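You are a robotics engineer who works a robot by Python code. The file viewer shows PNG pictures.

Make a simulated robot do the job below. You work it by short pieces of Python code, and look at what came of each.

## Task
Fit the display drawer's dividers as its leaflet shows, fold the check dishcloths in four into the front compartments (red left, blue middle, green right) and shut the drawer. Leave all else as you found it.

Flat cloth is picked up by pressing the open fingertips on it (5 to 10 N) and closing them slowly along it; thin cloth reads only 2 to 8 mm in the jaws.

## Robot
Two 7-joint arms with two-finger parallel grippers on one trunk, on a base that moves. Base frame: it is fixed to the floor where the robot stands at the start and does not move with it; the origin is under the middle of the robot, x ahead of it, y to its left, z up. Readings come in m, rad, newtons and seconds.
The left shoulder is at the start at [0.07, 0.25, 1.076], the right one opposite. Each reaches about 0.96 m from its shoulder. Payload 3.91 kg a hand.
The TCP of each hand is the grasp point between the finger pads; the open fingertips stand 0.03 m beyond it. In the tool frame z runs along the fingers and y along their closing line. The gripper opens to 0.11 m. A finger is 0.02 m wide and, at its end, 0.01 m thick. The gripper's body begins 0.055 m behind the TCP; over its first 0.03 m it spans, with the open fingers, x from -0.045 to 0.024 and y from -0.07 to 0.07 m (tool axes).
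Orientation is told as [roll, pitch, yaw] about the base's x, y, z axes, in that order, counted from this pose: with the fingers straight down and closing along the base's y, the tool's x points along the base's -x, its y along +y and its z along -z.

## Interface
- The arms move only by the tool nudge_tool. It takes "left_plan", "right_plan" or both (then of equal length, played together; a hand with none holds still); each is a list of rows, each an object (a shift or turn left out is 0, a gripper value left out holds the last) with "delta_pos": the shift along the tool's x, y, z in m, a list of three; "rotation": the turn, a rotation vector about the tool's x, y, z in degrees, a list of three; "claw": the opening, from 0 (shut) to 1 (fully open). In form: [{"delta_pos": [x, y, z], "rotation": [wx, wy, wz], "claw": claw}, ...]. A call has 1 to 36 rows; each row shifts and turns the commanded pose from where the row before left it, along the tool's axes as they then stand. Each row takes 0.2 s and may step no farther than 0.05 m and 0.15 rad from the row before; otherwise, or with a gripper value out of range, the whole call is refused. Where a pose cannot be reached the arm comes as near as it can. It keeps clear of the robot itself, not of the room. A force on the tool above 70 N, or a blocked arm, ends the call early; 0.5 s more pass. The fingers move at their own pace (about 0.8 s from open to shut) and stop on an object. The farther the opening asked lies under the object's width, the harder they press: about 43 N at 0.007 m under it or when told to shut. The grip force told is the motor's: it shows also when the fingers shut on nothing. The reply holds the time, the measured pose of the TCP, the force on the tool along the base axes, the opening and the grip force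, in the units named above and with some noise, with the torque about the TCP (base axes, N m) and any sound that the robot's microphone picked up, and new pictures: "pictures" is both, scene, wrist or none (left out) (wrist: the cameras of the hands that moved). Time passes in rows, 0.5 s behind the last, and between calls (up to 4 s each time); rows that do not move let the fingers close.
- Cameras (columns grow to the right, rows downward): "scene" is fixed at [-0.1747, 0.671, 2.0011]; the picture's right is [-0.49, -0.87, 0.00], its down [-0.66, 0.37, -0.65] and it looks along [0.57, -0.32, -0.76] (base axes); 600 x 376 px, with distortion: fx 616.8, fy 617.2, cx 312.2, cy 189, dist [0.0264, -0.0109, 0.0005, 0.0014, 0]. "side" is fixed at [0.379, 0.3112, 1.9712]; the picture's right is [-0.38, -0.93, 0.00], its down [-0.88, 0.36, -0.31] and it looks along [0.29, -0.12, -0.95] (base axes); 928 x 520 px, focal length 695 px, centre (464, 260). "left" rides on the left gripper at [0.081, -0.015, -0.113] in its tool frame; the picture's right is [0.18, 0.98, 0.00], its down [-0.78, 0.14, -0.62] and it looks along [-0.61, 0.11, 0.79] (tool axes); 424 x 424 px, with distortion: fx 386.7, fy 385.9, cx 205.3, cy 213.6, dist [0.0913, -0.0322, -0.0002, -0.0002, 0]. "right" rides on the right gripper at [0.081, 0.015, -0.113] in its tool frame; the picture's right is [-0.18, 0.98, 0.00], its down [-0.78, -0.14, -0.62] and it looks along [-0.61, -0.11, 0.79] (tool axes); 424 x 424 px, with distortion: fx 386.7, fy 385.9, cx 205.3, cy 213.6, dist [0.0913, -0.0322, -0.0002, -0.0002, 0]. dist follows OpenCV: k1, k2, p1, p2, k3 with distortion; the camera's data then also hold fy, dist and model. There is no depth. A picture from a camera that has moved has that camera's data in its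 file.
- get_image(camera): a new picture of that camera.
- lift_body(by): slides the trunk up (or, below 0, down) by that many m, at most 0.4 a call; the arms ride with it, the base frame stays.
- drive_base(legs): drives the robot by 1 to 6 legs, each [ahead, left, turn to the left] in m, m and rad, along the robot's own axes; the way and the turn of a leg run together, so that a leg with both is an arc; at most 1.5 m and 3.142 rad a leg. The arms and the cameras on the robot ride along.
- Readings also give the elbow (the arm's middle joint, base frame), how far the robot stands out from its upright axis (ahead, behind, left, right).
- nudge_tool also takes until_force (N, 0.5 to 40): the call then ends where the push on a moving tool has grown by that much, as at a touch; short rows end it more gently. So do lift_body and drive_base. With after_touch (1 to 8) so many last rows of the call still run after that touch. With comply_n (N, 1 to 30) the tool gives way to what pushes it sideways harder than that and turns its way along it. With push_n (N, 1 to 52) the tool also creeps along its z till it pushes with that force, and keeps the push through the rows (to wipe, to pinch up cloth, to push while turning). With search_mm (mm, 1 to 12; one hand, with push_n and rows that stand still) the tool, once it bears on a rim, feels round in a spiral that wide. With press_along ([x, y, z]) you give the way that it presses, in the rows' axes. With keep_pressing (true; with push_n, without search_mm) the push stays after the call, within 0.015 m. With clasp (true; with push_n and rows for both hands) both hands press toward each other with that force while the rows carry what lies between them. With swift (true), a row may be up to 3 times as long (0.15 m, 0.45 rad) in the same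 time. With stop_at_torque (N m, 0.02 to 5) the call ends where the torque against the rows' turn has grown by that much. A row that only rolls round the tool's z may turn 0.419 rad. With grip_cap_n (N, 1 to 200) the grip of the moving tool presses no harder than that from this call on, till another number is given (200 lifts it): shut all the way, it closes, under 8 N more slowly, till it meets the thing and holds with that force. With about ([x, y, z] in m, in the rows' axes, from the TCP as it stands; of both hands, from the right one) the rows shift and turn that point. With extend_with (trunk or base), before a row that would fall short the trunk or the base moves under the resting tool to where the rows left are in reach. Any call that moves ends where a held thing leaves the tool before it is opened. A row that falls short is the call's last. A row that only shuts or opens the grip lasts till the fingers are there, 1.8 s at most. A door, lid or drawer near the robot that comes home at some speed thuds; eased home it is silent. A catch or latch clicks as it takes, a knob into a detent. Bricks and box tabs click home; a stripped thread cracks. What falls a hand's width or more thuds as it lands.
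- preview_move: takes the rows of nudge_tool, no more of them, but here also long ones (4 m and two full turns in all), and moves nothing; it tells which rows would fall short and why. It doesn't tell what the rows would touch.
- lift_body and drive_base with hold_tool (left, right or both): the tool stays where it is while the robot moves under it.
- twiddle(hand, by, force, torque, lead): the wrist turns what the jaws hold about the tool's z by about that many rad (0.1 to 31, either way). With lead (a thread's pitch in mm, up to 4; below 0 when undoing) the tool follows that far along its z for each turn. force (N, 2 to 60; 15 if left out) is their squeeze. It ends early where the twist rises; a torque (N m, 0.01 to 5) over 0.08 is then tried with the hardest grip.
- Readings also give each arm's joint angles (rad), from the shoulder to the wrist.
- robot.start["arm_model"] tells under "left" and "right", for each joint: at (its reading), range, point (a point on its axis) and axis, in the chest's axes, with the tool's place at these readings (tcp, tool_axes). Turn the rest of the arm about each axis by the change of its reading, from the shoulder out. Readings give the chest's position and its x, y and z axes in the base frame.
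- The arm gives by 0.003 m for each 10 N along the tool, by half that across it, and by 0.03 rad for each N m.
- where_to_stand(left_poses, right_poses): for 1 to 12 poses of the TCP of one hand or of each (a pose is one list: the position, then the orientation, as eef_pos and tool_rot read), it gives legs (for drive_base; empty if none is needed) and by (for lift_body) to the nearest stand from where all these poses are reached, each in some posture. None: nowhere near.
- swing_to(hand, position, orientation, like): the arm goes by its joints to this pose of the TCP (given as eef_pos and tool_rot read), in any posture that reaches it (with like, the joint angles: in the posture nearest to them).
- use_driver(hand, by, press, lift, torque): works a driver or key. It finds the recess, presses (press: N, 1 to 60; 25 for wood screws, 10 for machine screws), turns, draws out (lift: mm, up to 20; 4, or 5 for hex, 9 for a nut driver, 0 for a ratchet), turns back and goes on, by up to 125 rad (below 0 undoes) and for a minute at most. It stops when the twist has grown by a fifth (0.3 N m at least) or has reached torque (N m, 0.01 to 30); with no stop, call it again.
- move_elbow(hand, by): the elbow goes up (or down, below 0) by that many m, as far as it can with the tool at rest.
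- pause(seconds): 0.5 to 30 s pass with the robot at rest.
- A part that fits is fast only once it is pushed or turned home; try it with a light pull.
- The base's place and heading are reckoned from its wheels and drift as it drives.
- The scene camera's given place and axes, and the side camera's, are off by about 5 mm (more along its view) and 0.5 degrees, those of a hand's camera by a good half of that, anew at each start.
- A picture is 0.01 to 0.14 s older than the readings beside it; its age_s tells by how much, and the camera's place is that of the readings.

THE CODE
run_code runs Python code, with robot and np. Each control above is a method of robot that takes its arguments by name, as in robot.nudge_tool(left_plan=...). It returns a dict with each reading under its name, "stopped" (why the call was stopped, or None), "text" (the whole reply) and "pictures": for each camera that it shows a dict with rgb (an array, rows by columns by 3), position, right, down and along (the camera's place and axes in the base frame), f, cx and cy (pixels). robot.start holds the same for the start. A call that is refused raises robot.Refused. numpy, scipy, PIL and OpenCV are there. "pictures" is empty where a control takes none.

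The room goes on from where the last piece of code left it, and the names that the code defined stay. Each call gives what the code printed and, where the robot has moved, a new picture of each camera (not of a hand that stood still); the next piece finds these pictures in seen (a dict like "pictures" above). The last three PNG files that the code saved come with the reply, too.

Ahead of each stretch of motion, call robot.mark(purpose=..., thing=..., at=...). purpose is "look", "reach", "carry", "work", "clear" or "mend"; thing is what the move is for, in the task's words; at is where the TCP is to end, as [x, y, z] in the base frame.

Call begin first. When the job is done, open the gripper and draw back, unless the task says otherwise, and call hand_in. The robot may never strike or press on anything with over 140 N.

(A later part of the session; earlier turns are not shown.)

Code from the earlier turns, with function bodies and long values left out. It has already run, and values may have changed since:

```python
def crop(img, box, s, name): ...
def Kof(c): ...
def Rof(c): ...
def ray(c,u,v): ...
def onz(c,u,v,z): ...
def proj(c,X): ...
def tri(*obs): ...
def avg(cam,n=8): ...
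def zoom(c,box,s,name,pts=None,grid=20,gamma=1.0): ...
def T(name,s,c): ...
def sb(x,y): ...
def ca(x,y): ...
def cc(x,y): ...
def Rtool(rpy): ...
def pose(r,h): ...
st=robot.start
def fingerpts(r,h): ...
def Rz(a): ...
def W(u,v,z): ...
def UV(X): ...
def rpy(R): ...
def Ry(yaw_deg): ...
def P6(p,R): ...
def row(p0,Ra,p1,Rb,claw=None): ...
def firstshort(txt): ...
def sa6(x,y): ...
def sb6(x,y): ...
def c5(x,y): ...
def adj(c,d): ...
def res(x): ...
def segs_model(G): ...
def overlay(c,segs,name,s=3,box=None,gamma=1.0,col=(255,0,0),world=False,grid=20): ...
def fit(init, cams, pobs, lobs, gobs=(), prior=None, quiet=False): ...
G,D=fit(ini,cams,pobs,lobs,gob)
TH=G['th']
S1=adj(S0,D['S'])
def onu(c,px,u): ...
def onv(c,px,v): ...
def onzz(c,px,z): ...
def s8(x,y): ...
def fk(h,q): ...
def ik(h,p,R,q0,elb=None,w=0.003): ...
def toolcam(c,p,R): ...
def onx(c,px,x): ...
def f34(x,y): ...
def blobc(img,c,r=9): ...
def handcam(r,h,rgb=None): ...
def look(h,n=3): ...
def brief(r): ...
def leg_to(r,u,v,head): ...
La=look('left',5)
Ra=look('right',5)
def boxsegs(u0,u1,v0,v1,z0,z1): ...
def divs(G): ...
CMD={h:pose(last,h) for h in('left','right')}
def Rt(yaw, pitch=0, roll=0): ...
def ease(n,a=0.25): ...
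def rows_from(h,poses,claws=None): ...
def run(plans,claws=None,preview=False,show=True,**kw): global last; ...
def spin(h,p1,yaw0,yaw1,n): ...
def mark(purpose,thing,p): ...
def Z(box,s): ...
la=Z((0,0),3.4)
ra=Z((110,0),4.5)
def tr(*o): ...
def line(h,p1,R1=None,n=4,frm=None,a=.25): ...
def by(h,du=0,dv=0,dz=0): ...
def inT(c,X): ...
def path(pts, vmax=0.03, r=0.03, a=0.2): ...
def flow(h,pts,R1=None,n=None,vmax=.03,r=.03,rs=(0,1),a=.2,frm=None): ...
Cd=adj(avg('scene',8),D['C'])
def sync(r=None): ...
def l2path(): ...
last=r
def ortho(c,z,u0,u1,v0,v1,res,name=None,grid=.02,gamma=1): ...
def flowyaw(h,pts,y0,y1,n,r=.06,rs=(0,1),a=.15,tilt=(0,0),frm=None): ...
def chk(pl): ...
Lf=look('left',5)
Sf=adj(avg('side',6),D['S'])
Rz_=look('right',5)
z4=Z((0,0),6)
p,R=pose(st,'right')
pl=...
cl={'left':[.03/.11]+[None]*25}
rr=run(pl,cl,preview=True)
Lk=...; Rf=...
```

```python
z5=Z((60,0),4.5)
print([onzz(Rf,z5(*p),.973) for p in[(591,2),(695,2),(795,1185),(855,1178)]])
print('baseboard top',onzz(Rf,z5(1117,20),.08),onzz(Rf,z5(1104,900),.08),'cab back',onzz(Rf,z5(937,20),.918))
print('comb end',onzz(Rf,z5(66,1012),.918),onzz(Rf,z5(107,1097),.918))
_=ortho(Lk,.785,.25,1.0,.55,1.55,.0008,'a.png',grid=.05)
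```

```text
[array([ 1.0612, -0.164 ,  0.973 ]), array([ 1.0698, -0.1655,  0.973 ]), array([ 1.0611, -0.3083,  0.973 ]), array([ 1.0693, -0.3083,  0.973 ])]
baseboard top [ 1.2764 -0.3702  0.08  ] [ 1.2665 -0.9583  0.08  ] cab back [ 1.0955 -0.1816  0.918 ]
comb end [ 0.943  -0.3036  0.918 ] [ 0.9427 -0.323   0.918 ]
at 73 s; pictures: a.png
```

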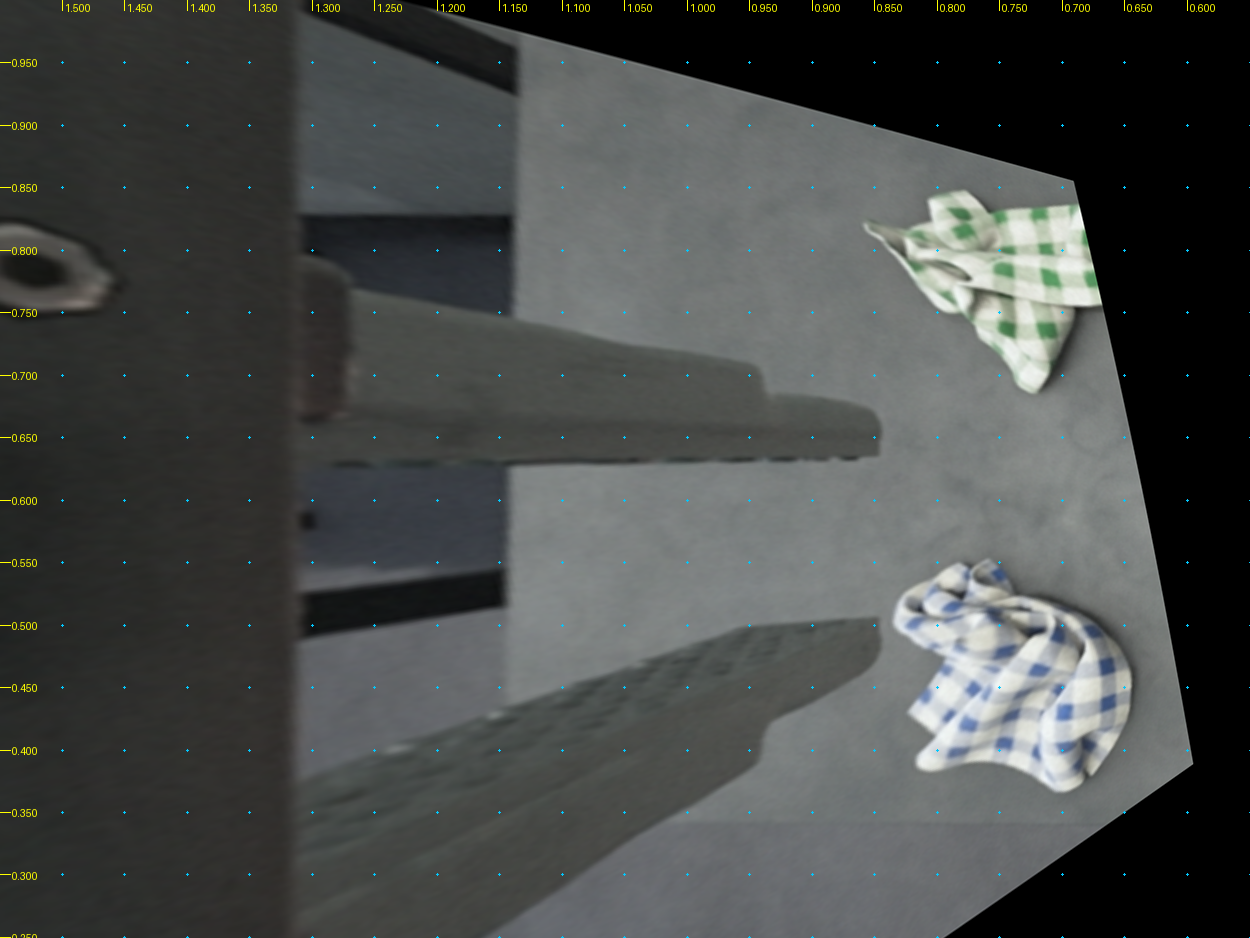

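```python
sync()
t=W(1.0652,-.2215,.982)
a=line('right',W(1.0645,-.2212,1.012),Rt(-90.1),n=2); b=line('right',t,n=4,frm=a[-1])
pl={'right':a+b+[b[-1]]*3}
mark('reach','second short divider',t)
r=run(pl,{'right':[None]*7+[0,0]})
Rg=look('right',8)
zoom(Rg,(130,0,270,200),7,'a.png',gamma=.55,grid=10)
```

```text
t 75.6 stopped None
left uvz [0.6196 0.4993 1.1507] rpy [ -0.11 -20.11  89.96] F [0.4 0.1 0.3] T [-0.02  0.05  0.02] w 0.0301 g 0.1 q [ 1.24  1.93 -1.34  2.18  1.28 -1.54  1.86]
right uvz [ 1.0658 -0.2216  0.9821] rpy [  0.11   0.   -90.12] F [ 0.3 -0.7  0.2] T [0.05 0.03 0.01] w 0.0074 g 42.5 q [ 1.42  0.16 -1.76  0.78 -1.52  1.31 -0.94]
{"right joints allow a turn about the tool's z of": [3.84, -1.92]}
at 76 s; pictures: scene, right, side, a.png
```

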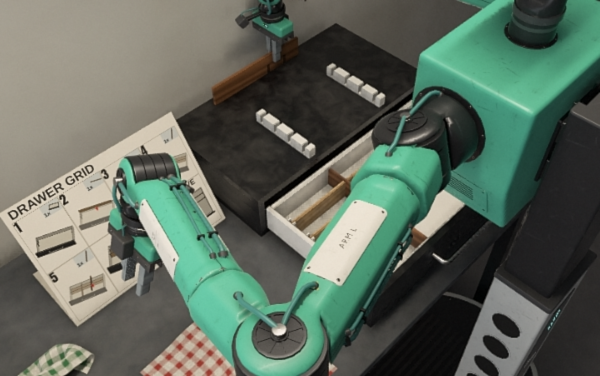

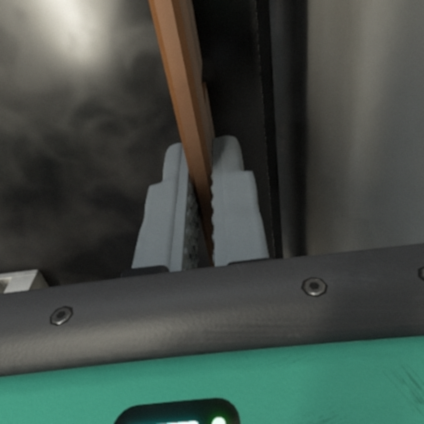

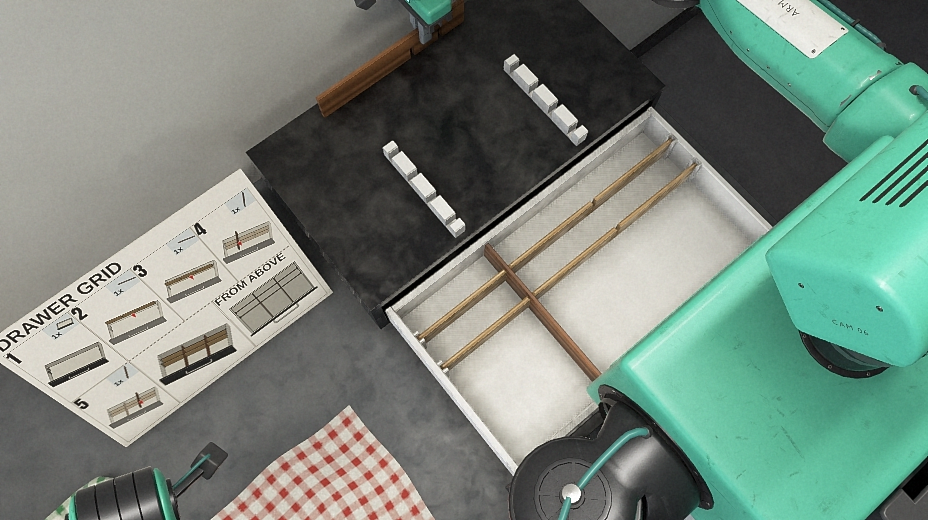

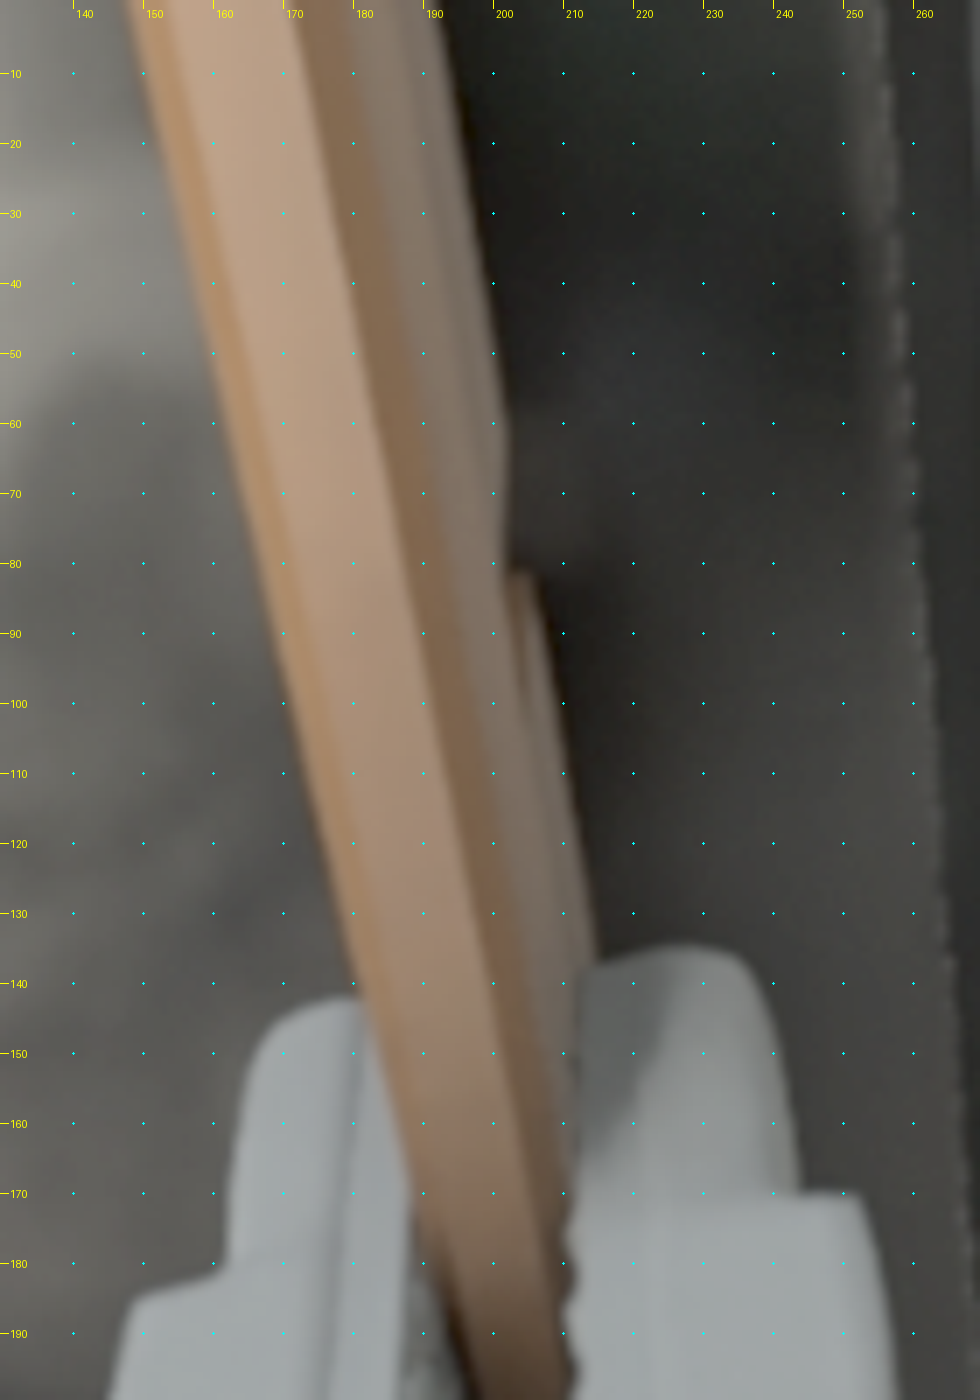

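```python
z6=Z((130,0),7)
for dz in (.061,.064,.067): print([inT(Rg,onz(Rg,*z6(*p),Rg['p'][2]-dz)) for p in[(528,571),(509,425)]])
xn=np.mean([inT(Rg,onz(Rg,*z6(*p),Rg['p'][2]-.064))[0] for p in[(528,571),(509,425)]])
sync()
t=W(.6095+xn,-.272,.954)
pl={'right':flowyaw('right',[by('right',-.003,0,.075),W(.80,-.26,1.05),t+[0,0,.06],t],-90.1,-.2,27,r=.035,rs=(.2,.82),a=.15)}
chk(pl); rr=run({'right':pl['right']+line('right',t-[0,0,.085],n=4,frm=pl['right'][-1])},preview=True)
if 'every row' in rr['text']:
    mark('carry','second short divider',t)
    r=run(pl)
    Rh=look('right',8); Sh=adj(avg('side',8),D['S'])
    zoom(Rh,(70,0,320,250),5,'a.png',gamma=.8,grid=10)
    _=ortho(Sh,.89,.38,.78,-.4,-.04,.0003,'b.png',grid=.02)
```

```text
[array([0.0218, 0.0035, 0.061 ]), array([0.0308, 0.0039, 0.061 ])]
[array([0.0208, 0.0033, 0.064 ]), array([0.0299, 0.0037, 0.064 ])]
[array([0.0198, 0.0031, 0.067 ]), array([0.029 , 0.0035, 0.067 ])]
right 27 max step 0.0236 6.25 (8.59)
every row is in reach
t 81.5 stopped None
left uvz [0.6198 0.4994 1.1512] rpy [ -0.11 -20.11  89.96] F [ 0.7 -0.1  0.2] T [0.   0.08 0.03] w 0.0301 g 0.0 q [ 1.23  1.93 -1.32  2.17  1.29 -1.53  1.86]
right uvz [ 0.6342 -0.2721  0.9539] rpy [ 0.11  0.23 -0.11] F [-0.1 -0.2 -1.2] T [ 0.03 -0.06  0.01] w 0.0074 g 42.9 q [ 1.4   0.7  -2.05  2.34 -2.1   1.26 -1.39]
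{"right joints allow a turn about the tool's z of": [4.887, -1.92]}
at 81 s; pictures: scene, right, side, a.png, b.png
```

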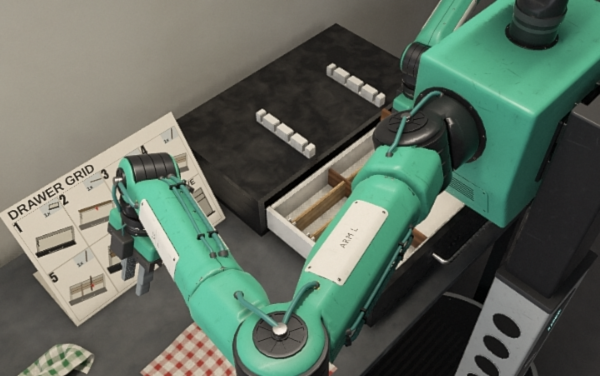

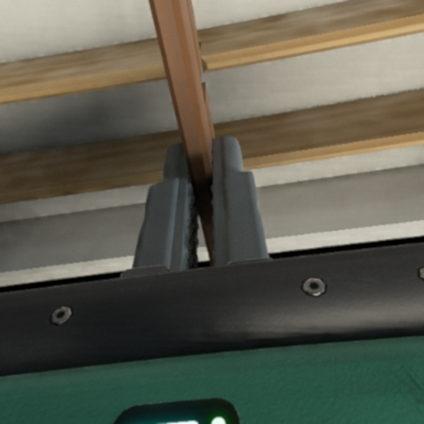

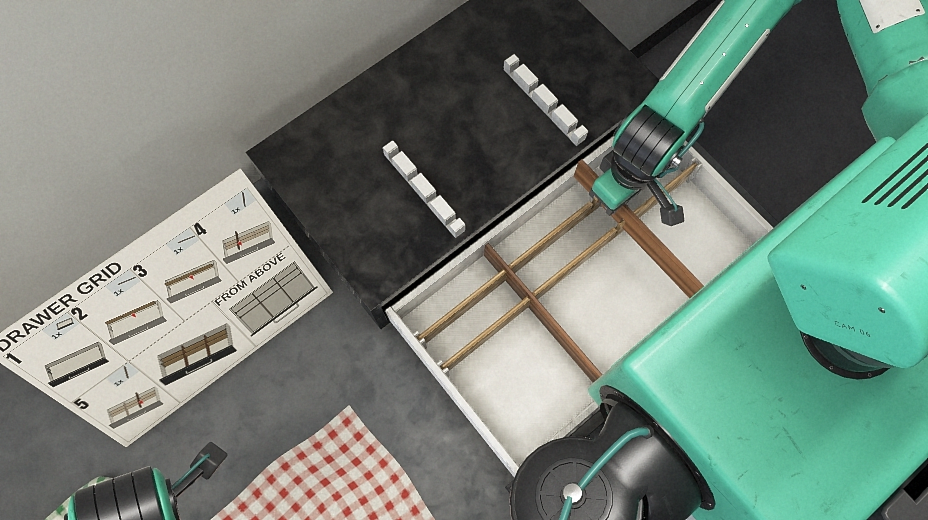

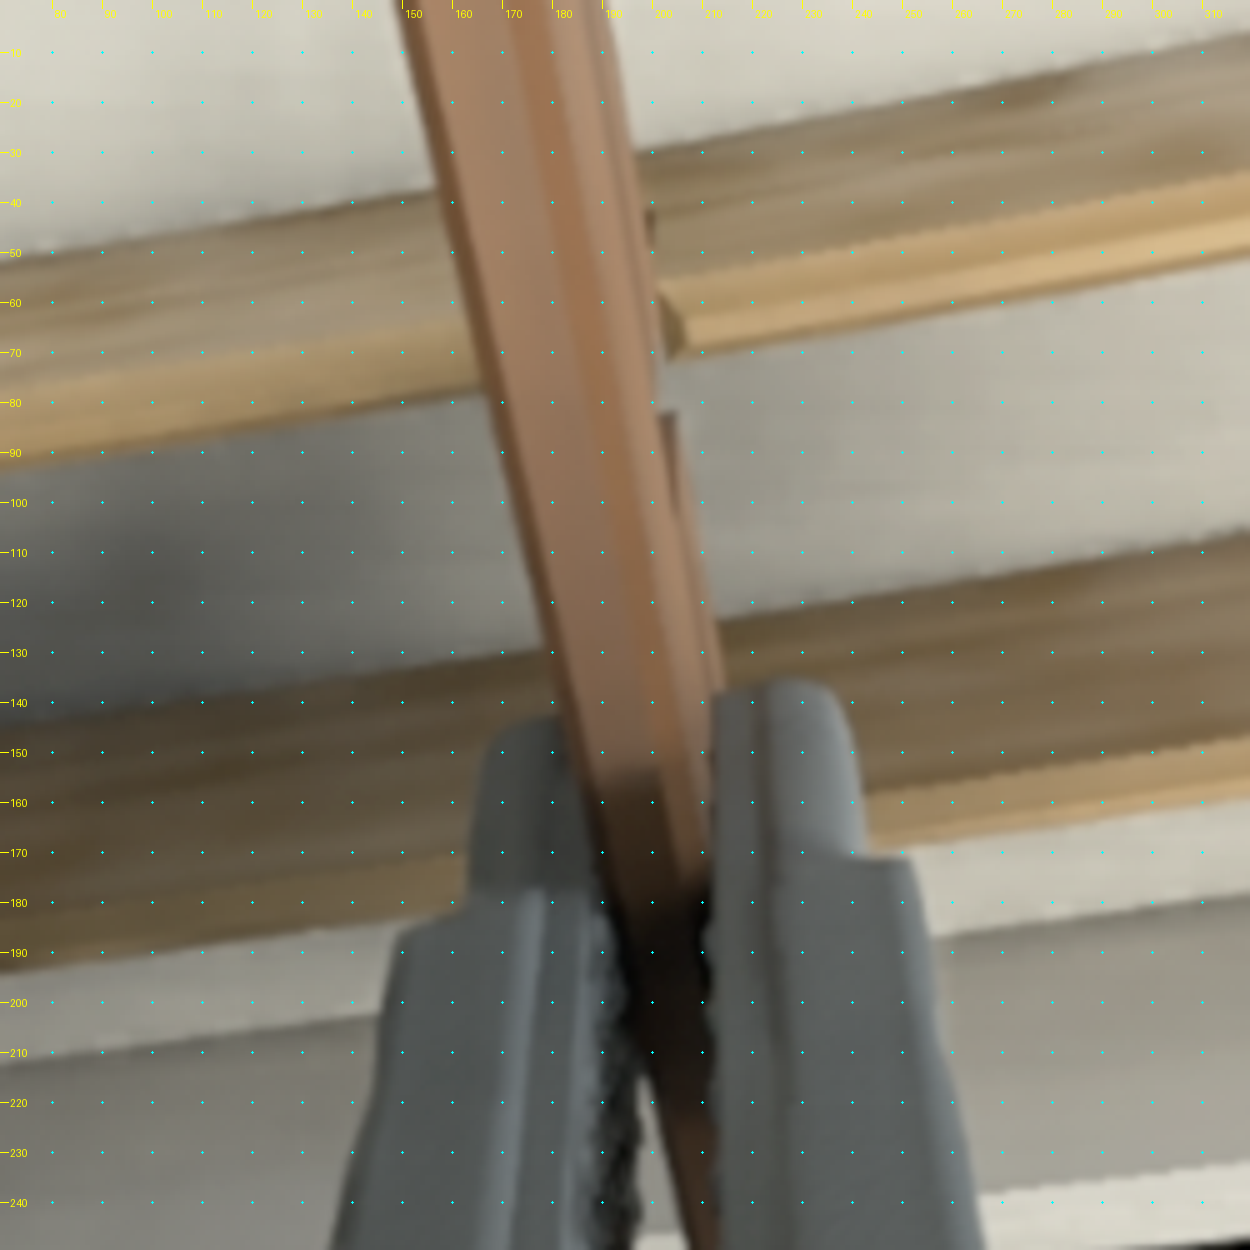

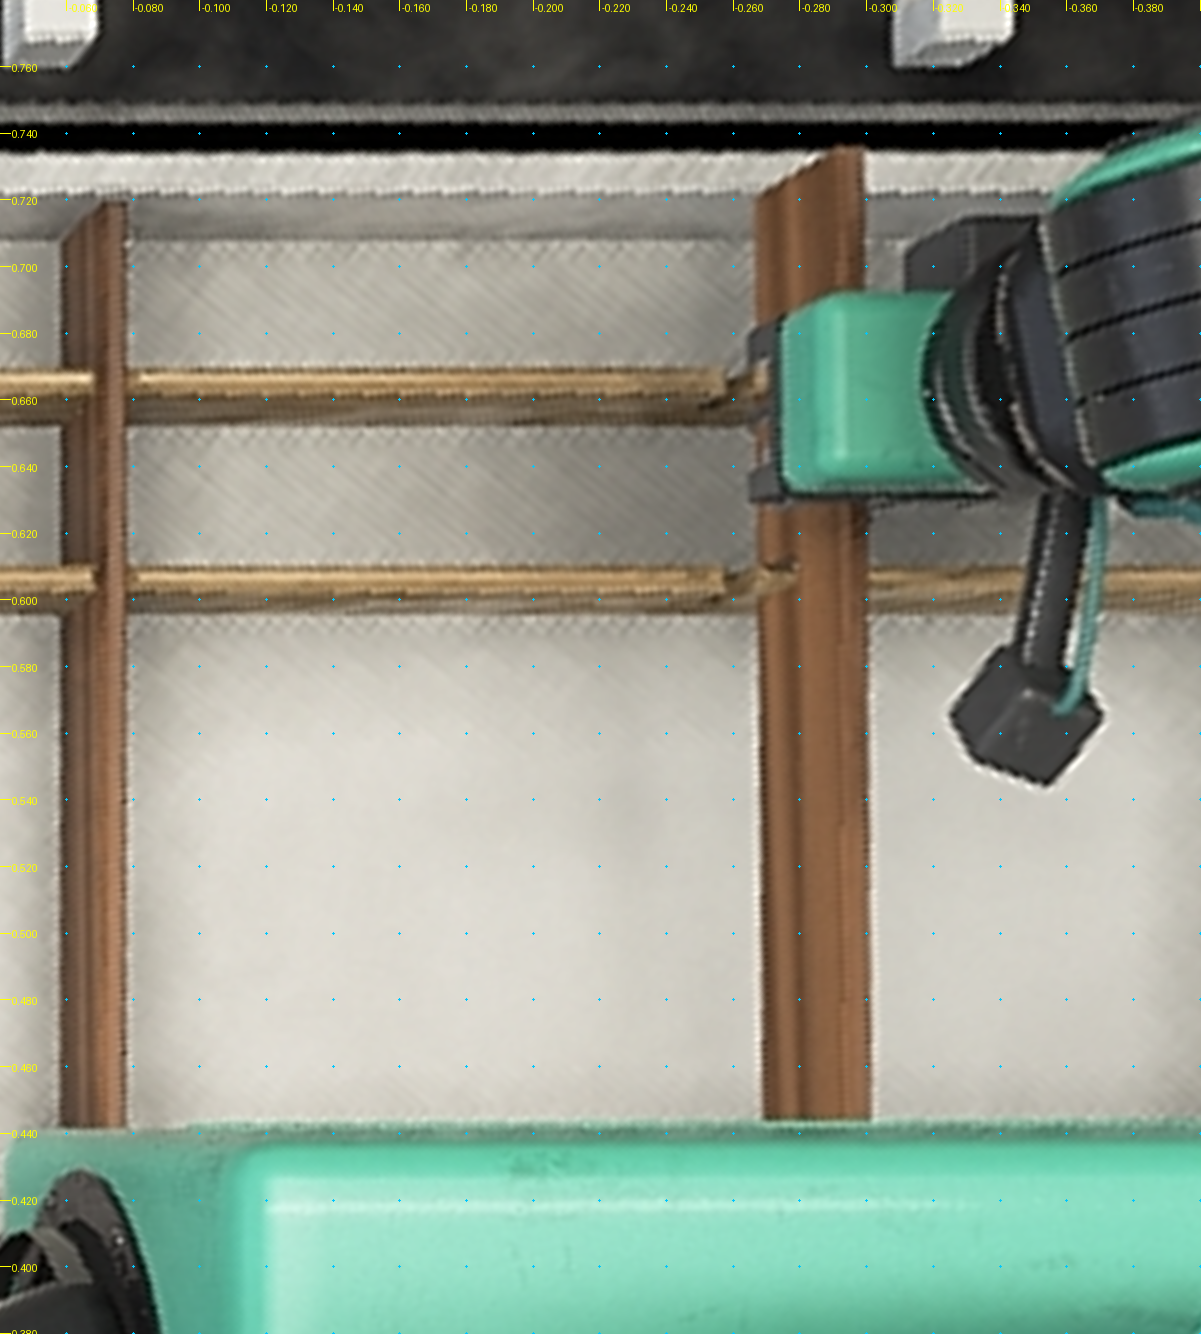

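```python
z7=Z((70,0),5)
print('front notch top',[onzz(Rh,z7(*p),.8655) for p in[(657,282),(668,362)]],'edges',[onzz(Rh,z7(*p),.8655) for p in[(2,468),(1248,255),(2,383),(1248,172)]])
print('ridge end',onzz(Rh,z7(686,335),.871))
print('floor edges',[onzz(Rh,z7(*p),.807) for p in[(2,262),(1248,34),(2,725),(1248,530),(2,1063),(1248,893)]])
print('notch bottom',onzz(Rh,z7(655,211),.839))
for dz in (.061,.064): print(dz,[onzz(Rh,z7(*p),Rh['p'][2]-dz) for p in[(677,411),(659,305),(605,2),(726,685)]])
```

```text
front notch top [array([ 0.6092, -0.2697,  0.8655]), array([ 0.6169, -0.27  ,  0.8655])] edges [array([ 0.6164, -0.3406,  0.8655]), array([ 0.617 , -0.2125,  0.8655]), array([ 0.6081, -0.3372,  0.8655]), array([ 0.6095, -0.2127,  0.8655])]
ridge end [ 0.613  -0.2675  0.871 ]
floor edges [array([ 0.6099, -0.3544,  0.807 ]), array([ 0.6108, -0.2   ,  0.807 ]), array([ 0.6711, -0.3798,  0.807 ]), array([ 0.6719, -0.1988,  0.807 ]), array([ 0.731 , -0.4041,  0.807 ]), array([ 0.732 , -0.1981,  0.807 ])]
notch bottom [ 0.6094 -0.2703  0.839 ]
0.061 [array([ 0.6127, -0.2682,  0.8927]), array([ 0.6035, -0.2682,  0.8927]), array([ 0.5807, -0.2684,  0.8927]), array([ 0.6397, -0.2681,  0.8927])]
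0.064 [array([ 0.6137, -0.2684,  0.8897]), array([ 0.6044, -0.2684,  0.8897]), array([ 0.5812, -0.2686,  0.8897]), array([ 0.6412, -0.2682,  0.8897])]
at 81 s; pictures: none, as the robot has not moved
```

```python
sync()
a=line('right',by('right',.0038,-.0023,-.009),Rt(-.65),n=3); b=line('right',by('right',.0038,-.0023,-.098),n=16,frm=a[-1],a=.01)
mark('work','second short divider',by('right',.0038,-.0023,-.081))
r=run({'right':a+b},until_force=22)
Ri=look('right',6); zoom(Ri,(120,50,260,170),9,'a.png',gamma=.8,grid=10)
```

```text
t 86.0 stopped stopped in row 19 (right hand): the force on the tool changed by as much as was asked; the commanded pose now lies on the row's line, as far along as the tool got
left uvz [0.6199 0.4996 1.1511] rpy [ -0.11 -20.11  89.96] F [0.6 0.  0.4] T [-0.02  0.08  0.03] w 0.0301 g 0.0 q [ 1.23  1.93 -1.32  2.17  1.29 -1.54  1.86]
right uvz [ 0.6399 -0.2744  0.8732] rpy [ 0.    0.11 -0.51] F [ 1.1 -0.5  2.1] T [-0.01 -0.2  -0.02] w 0.0074 g 43.3 q [ 1.26  0.66 -2.12  2.18 -2.24  1.16 -1.4 ]
{"right joints allow a turn about the tool's z of": [5.411, -1.92], 'stopped in row 19 (right hand)': "the force on the tool changed by as much as was asked; the commanded pose now lies on the row's line, as far along as the tool got"}
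at 86 s; pictures: scene, right, side, a.png
```

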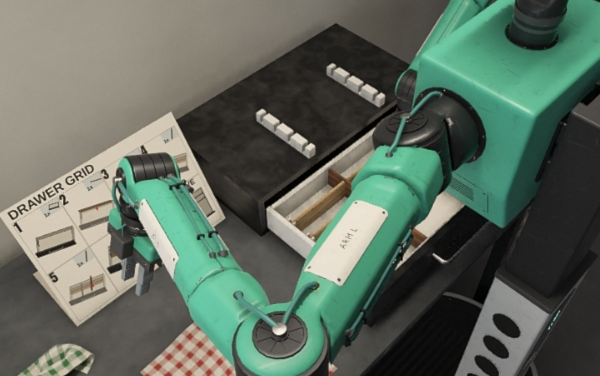

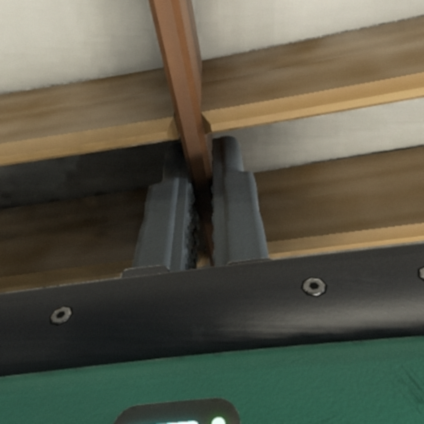

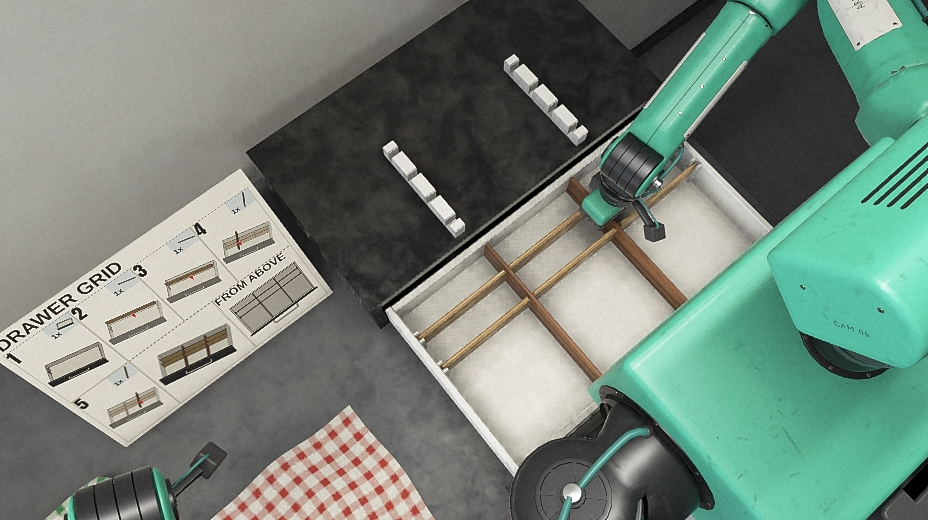

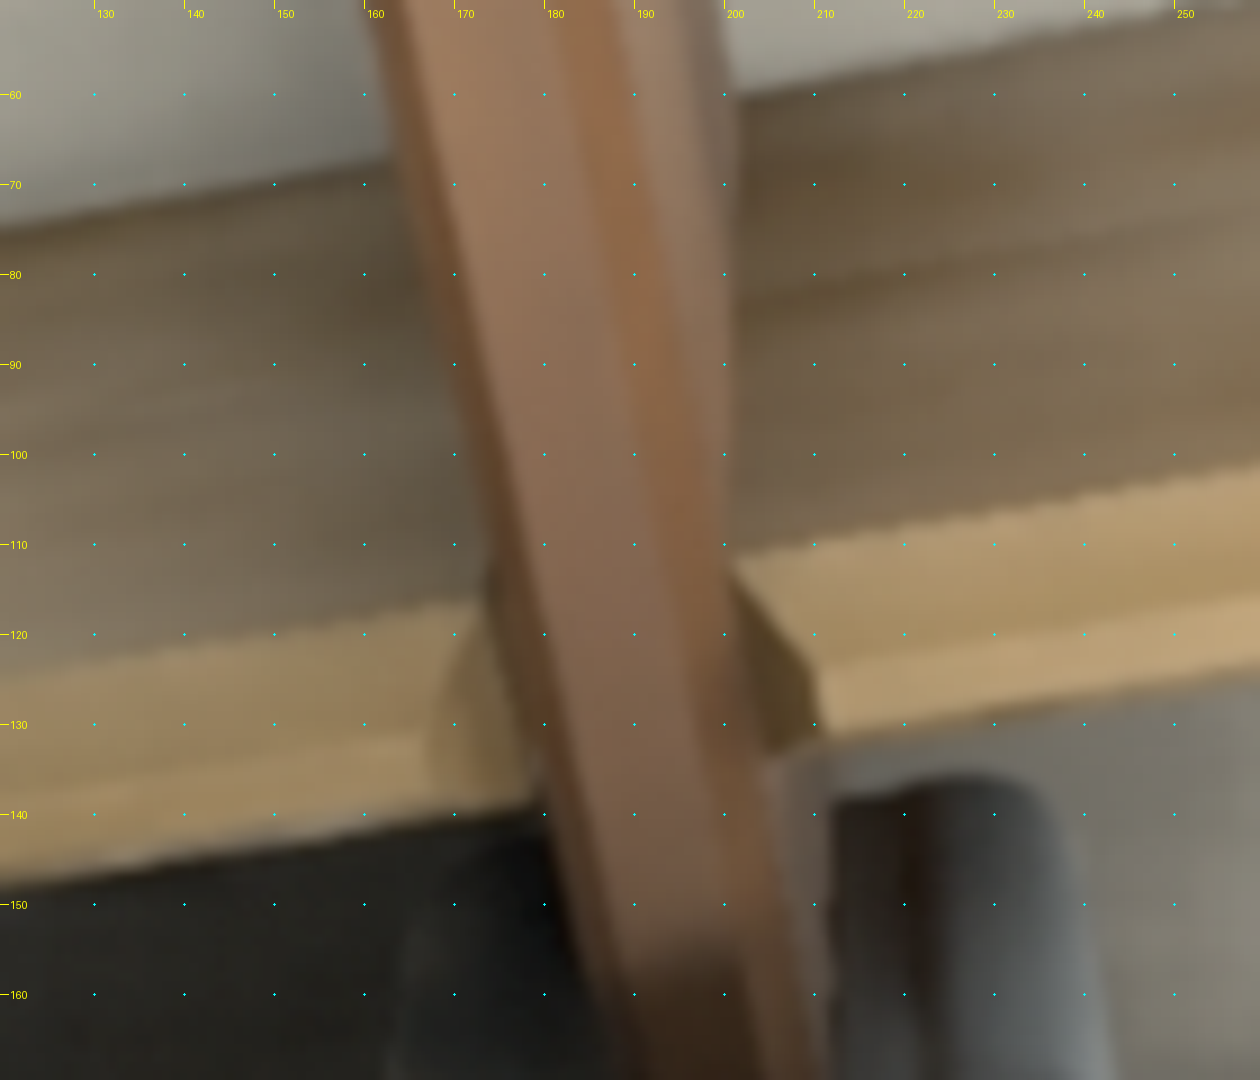

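```python
ZT=.779
_=ortho(Cd,ZT,.3,.95,.1,.9,.0006,'a.png',grid=.05)
_=ortho(Sf,ZT,.3,.95,.1,.9,.0006,'b.png',grid=.05)
```

```text
at 86 s; pictures: a.png, b.png
```

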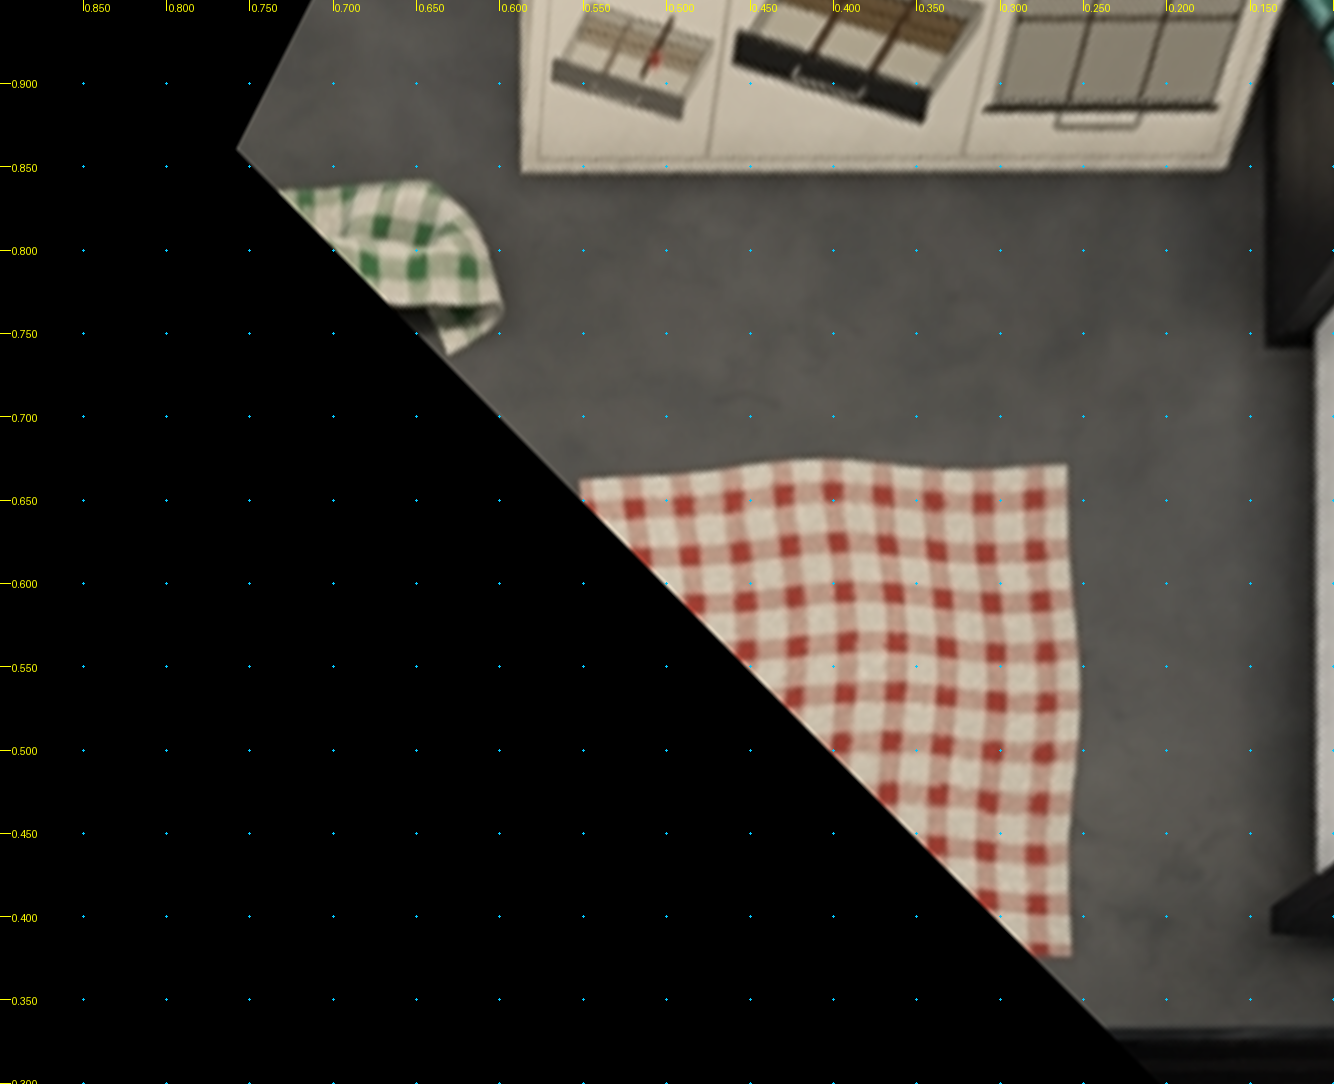

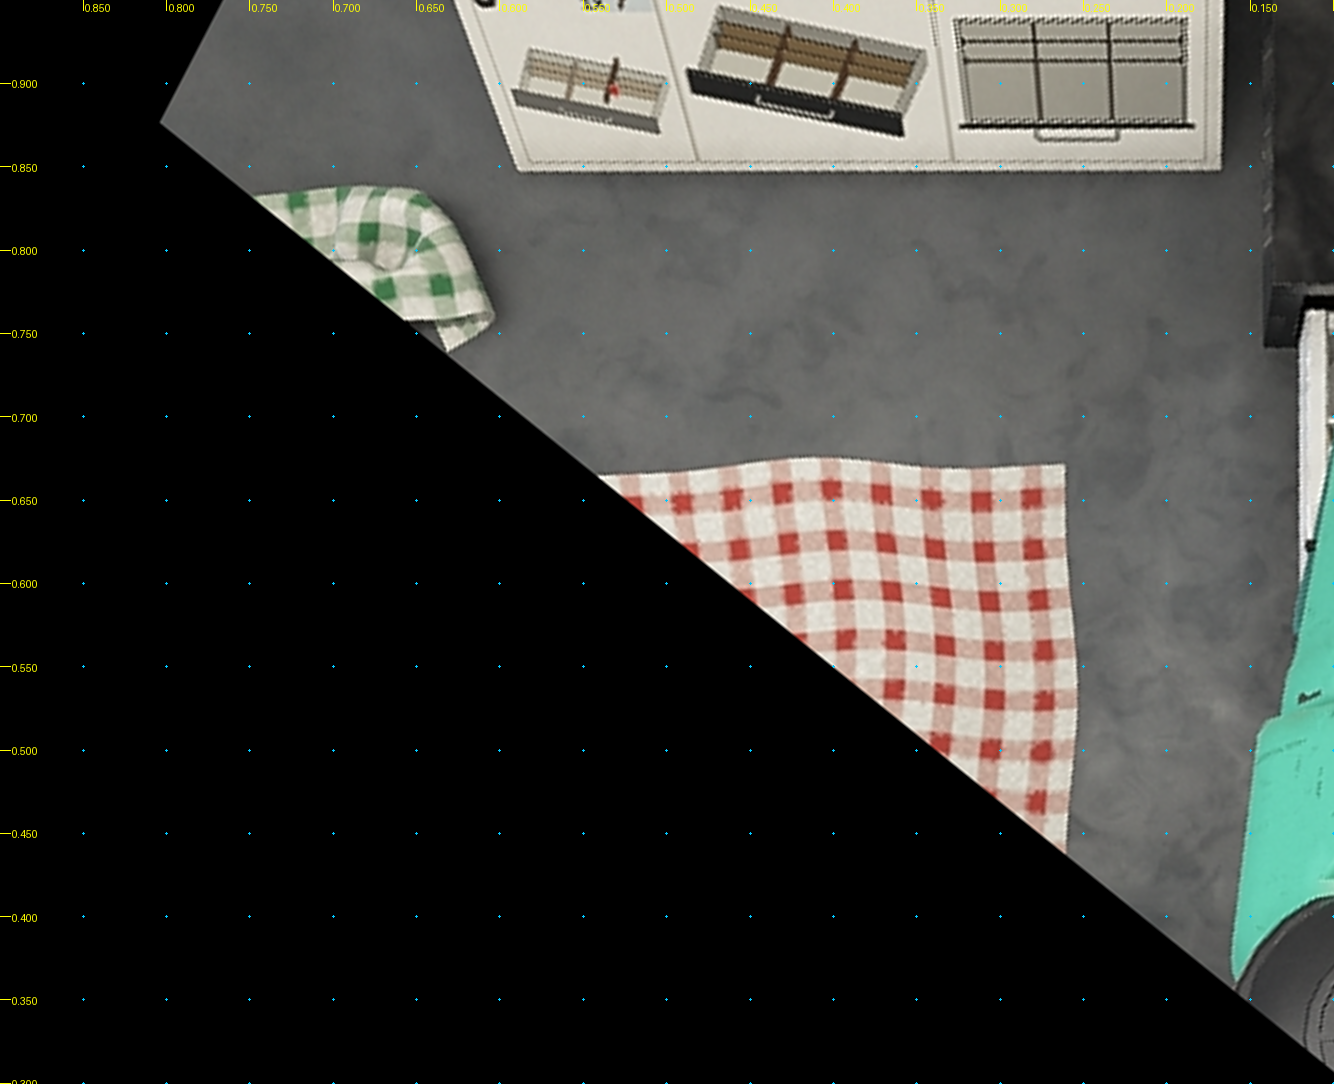

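```python
sync()
left=flowyaw('left',[W(.73,.15,1.09),W(.65,-.12,1.085)],90,0,30,r=.15,a=.2)
pl={'left':left,'right':[CMD['right']]*2+flowyaw('right',[by('right',0,0,.13),W(.78,-.24,1.075),W(.915,-.12,1.085)],0,-180,28,rs=(.1,1),a=.1)}
cl={'left':[.05/.11]+[None]*29,'right':[.03/.11]+[None]*9+[.05/.11]+[None]*19}
chk(pl); rr=run(pl,cl,preview=True)
print(min(np.linalg.norm(a[0]-b[0]) for a,b in zip(pl['left'],pl['right'])))
```

```text
left 30 max step 0.0265 3.79 (8.59)
right 30 max step 0.018 7.86 (8.59)
every row is in reach
0.22293056860079843
at 86 s; pictures: scene, side
```

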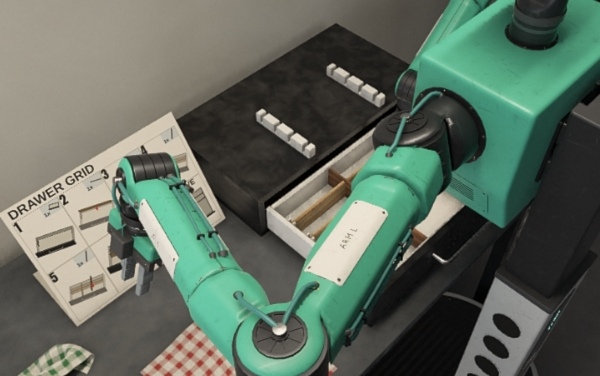

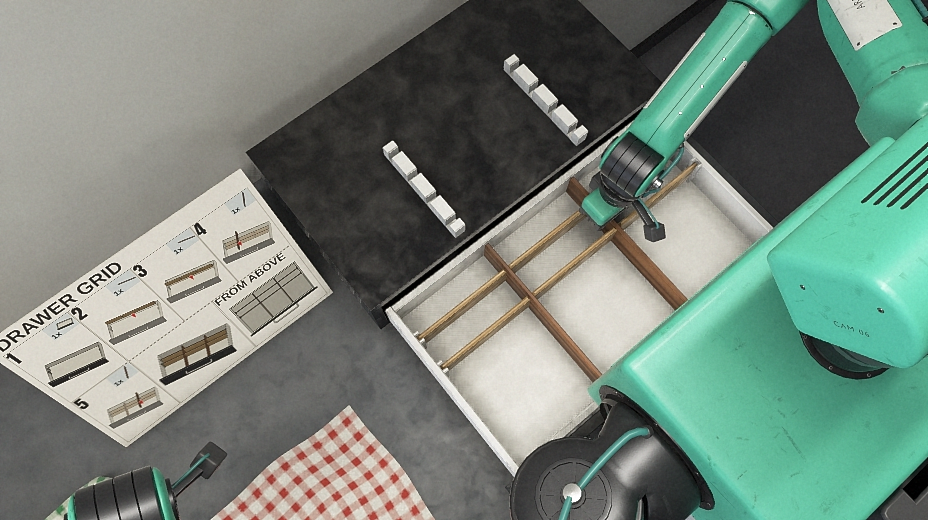

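```python
mark('reach','red dishcloth',W(.39,.405,.95))
r=run(pl,cl)
def base_uv(r): return UV(list(r['robot x, y, heading'][:2])+[0])[:2]
def drive(pts,head=None,**kw):
    global last
    head=TH if head is None else head
    x,y,a=last['robot x, y, heading']; legs=[]
    for i,(u,v) in enumerate(pts):
        legs.append(leg_to({'robot x, y, heading':[x,y,a]},u,v,head)); x,y,_=W(u,v,0); a=head
    r=robot.drive_base(legs=legs,**kw); last=r; sync(); brief(r); print('base',base_uv(r),np.degrees(r['robot x, y, heading'][2]-TH)); return r
def lift(b,**kw):
    global last
    r=robot.lift_body(by=b,**kw); last=r; sync(); brief(r); print('chest',r['chest position']); return r
if not r['stopped']:
    r=drive([(.07,.06),(.04,.41)])
```

```text
t 93.1 stopped None
left uvz [ 0.6504 -0.1202  1.0846] rpy [-0.11  0.    0.  ] F [0.5 0.2 0.3] T [-0.02  0.06  0.  ] w 0.0501 g 0.0 q [ 1.3   0.33 -1.51  2.24  1.35 -1.71  1.89]
right uvz [ 0.9121 -0.1214  1.0858] rpy [   0.      0.17 -179.79] F [-0.1 -0.3 -0.4] T [ 0.04 -0.01  0.01] w 0.0504 g 0.1 q [ 1.47  0.26 -1.56  1.48 -1.68  1.54  1.21]
{"left joints allow a turn about the tool's z of": [4.887, -1.222], "right joints allow a turn about the tool's z of": [1.745, -4.189]}
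t 97.4 stopped None
left uvz [0.381  0.4146 1.0847] rpy [-0.23  0.    0.4 ] F [0.4 0.2 0.6] T [-0.03  0.04 -0.01] w 0.0501 g 0.1 q [ 1.3   0.33 -1.51  2.24  1.35 -1.71  1.89]
right uvz [0.6429 0.4155 1.0857] rpy [   0.      0.23 -179.39] F [-0.   0.2 -0.3] T [-0.03 -0.01  0.  ] w 0.0504 g 0.1 q [ 1.47  0.26 -1.56  1.48 -1.68  1.54  1.21]
base [0.028  0.4087] 0.11617652593111433
at 97 s; pictures: scene, right, left, side
```

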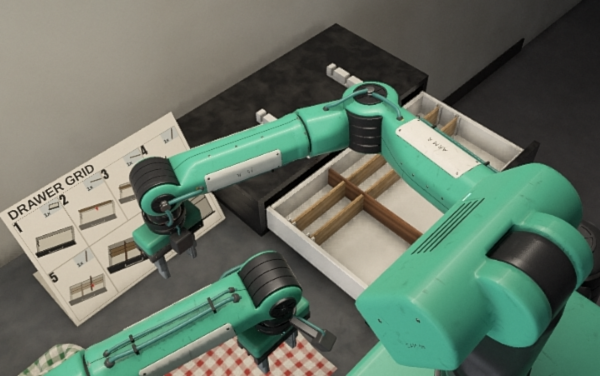

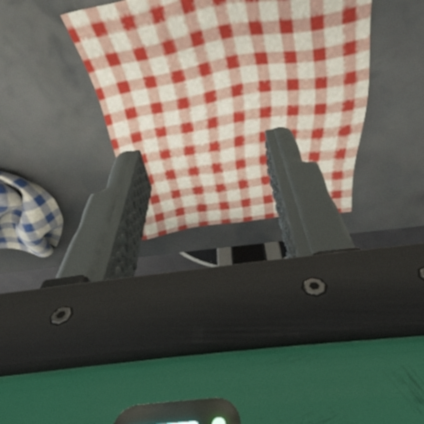

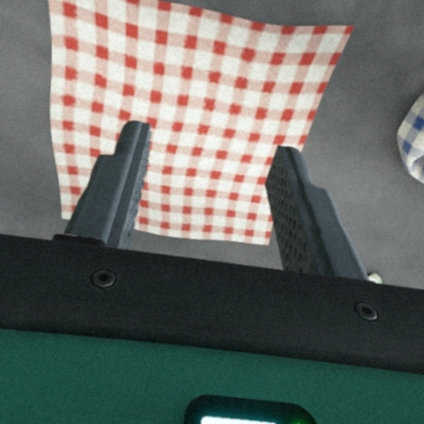

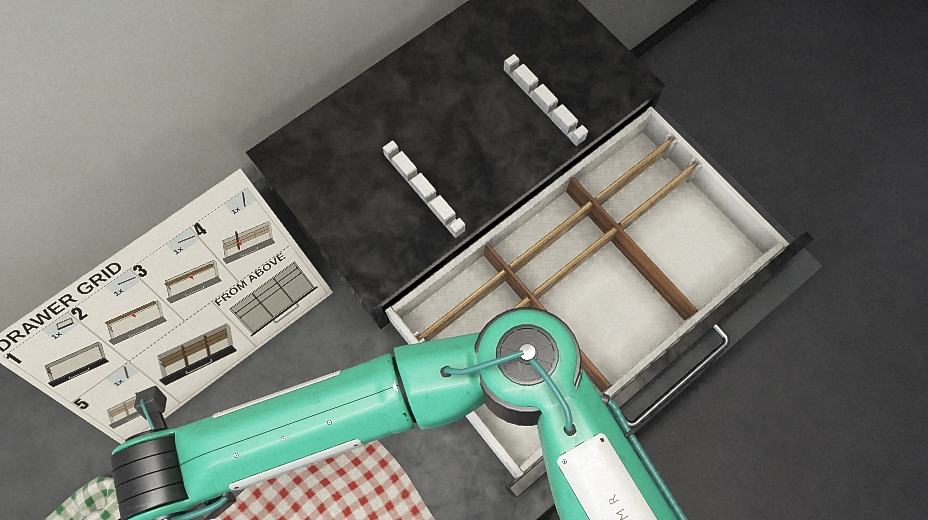

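```python
Lr=look('left',4); Rr=look('right',4)
_=ortho(Lr,ZT,.3,.75,.2,.7,.0005,'a.png',grid=.02); _=ortho(Rr,ZT,.3,.75,.2,.7,.0005,'b.png',grid=.02)
```

```text
at 97 s; pictures: a.png, b.png
```

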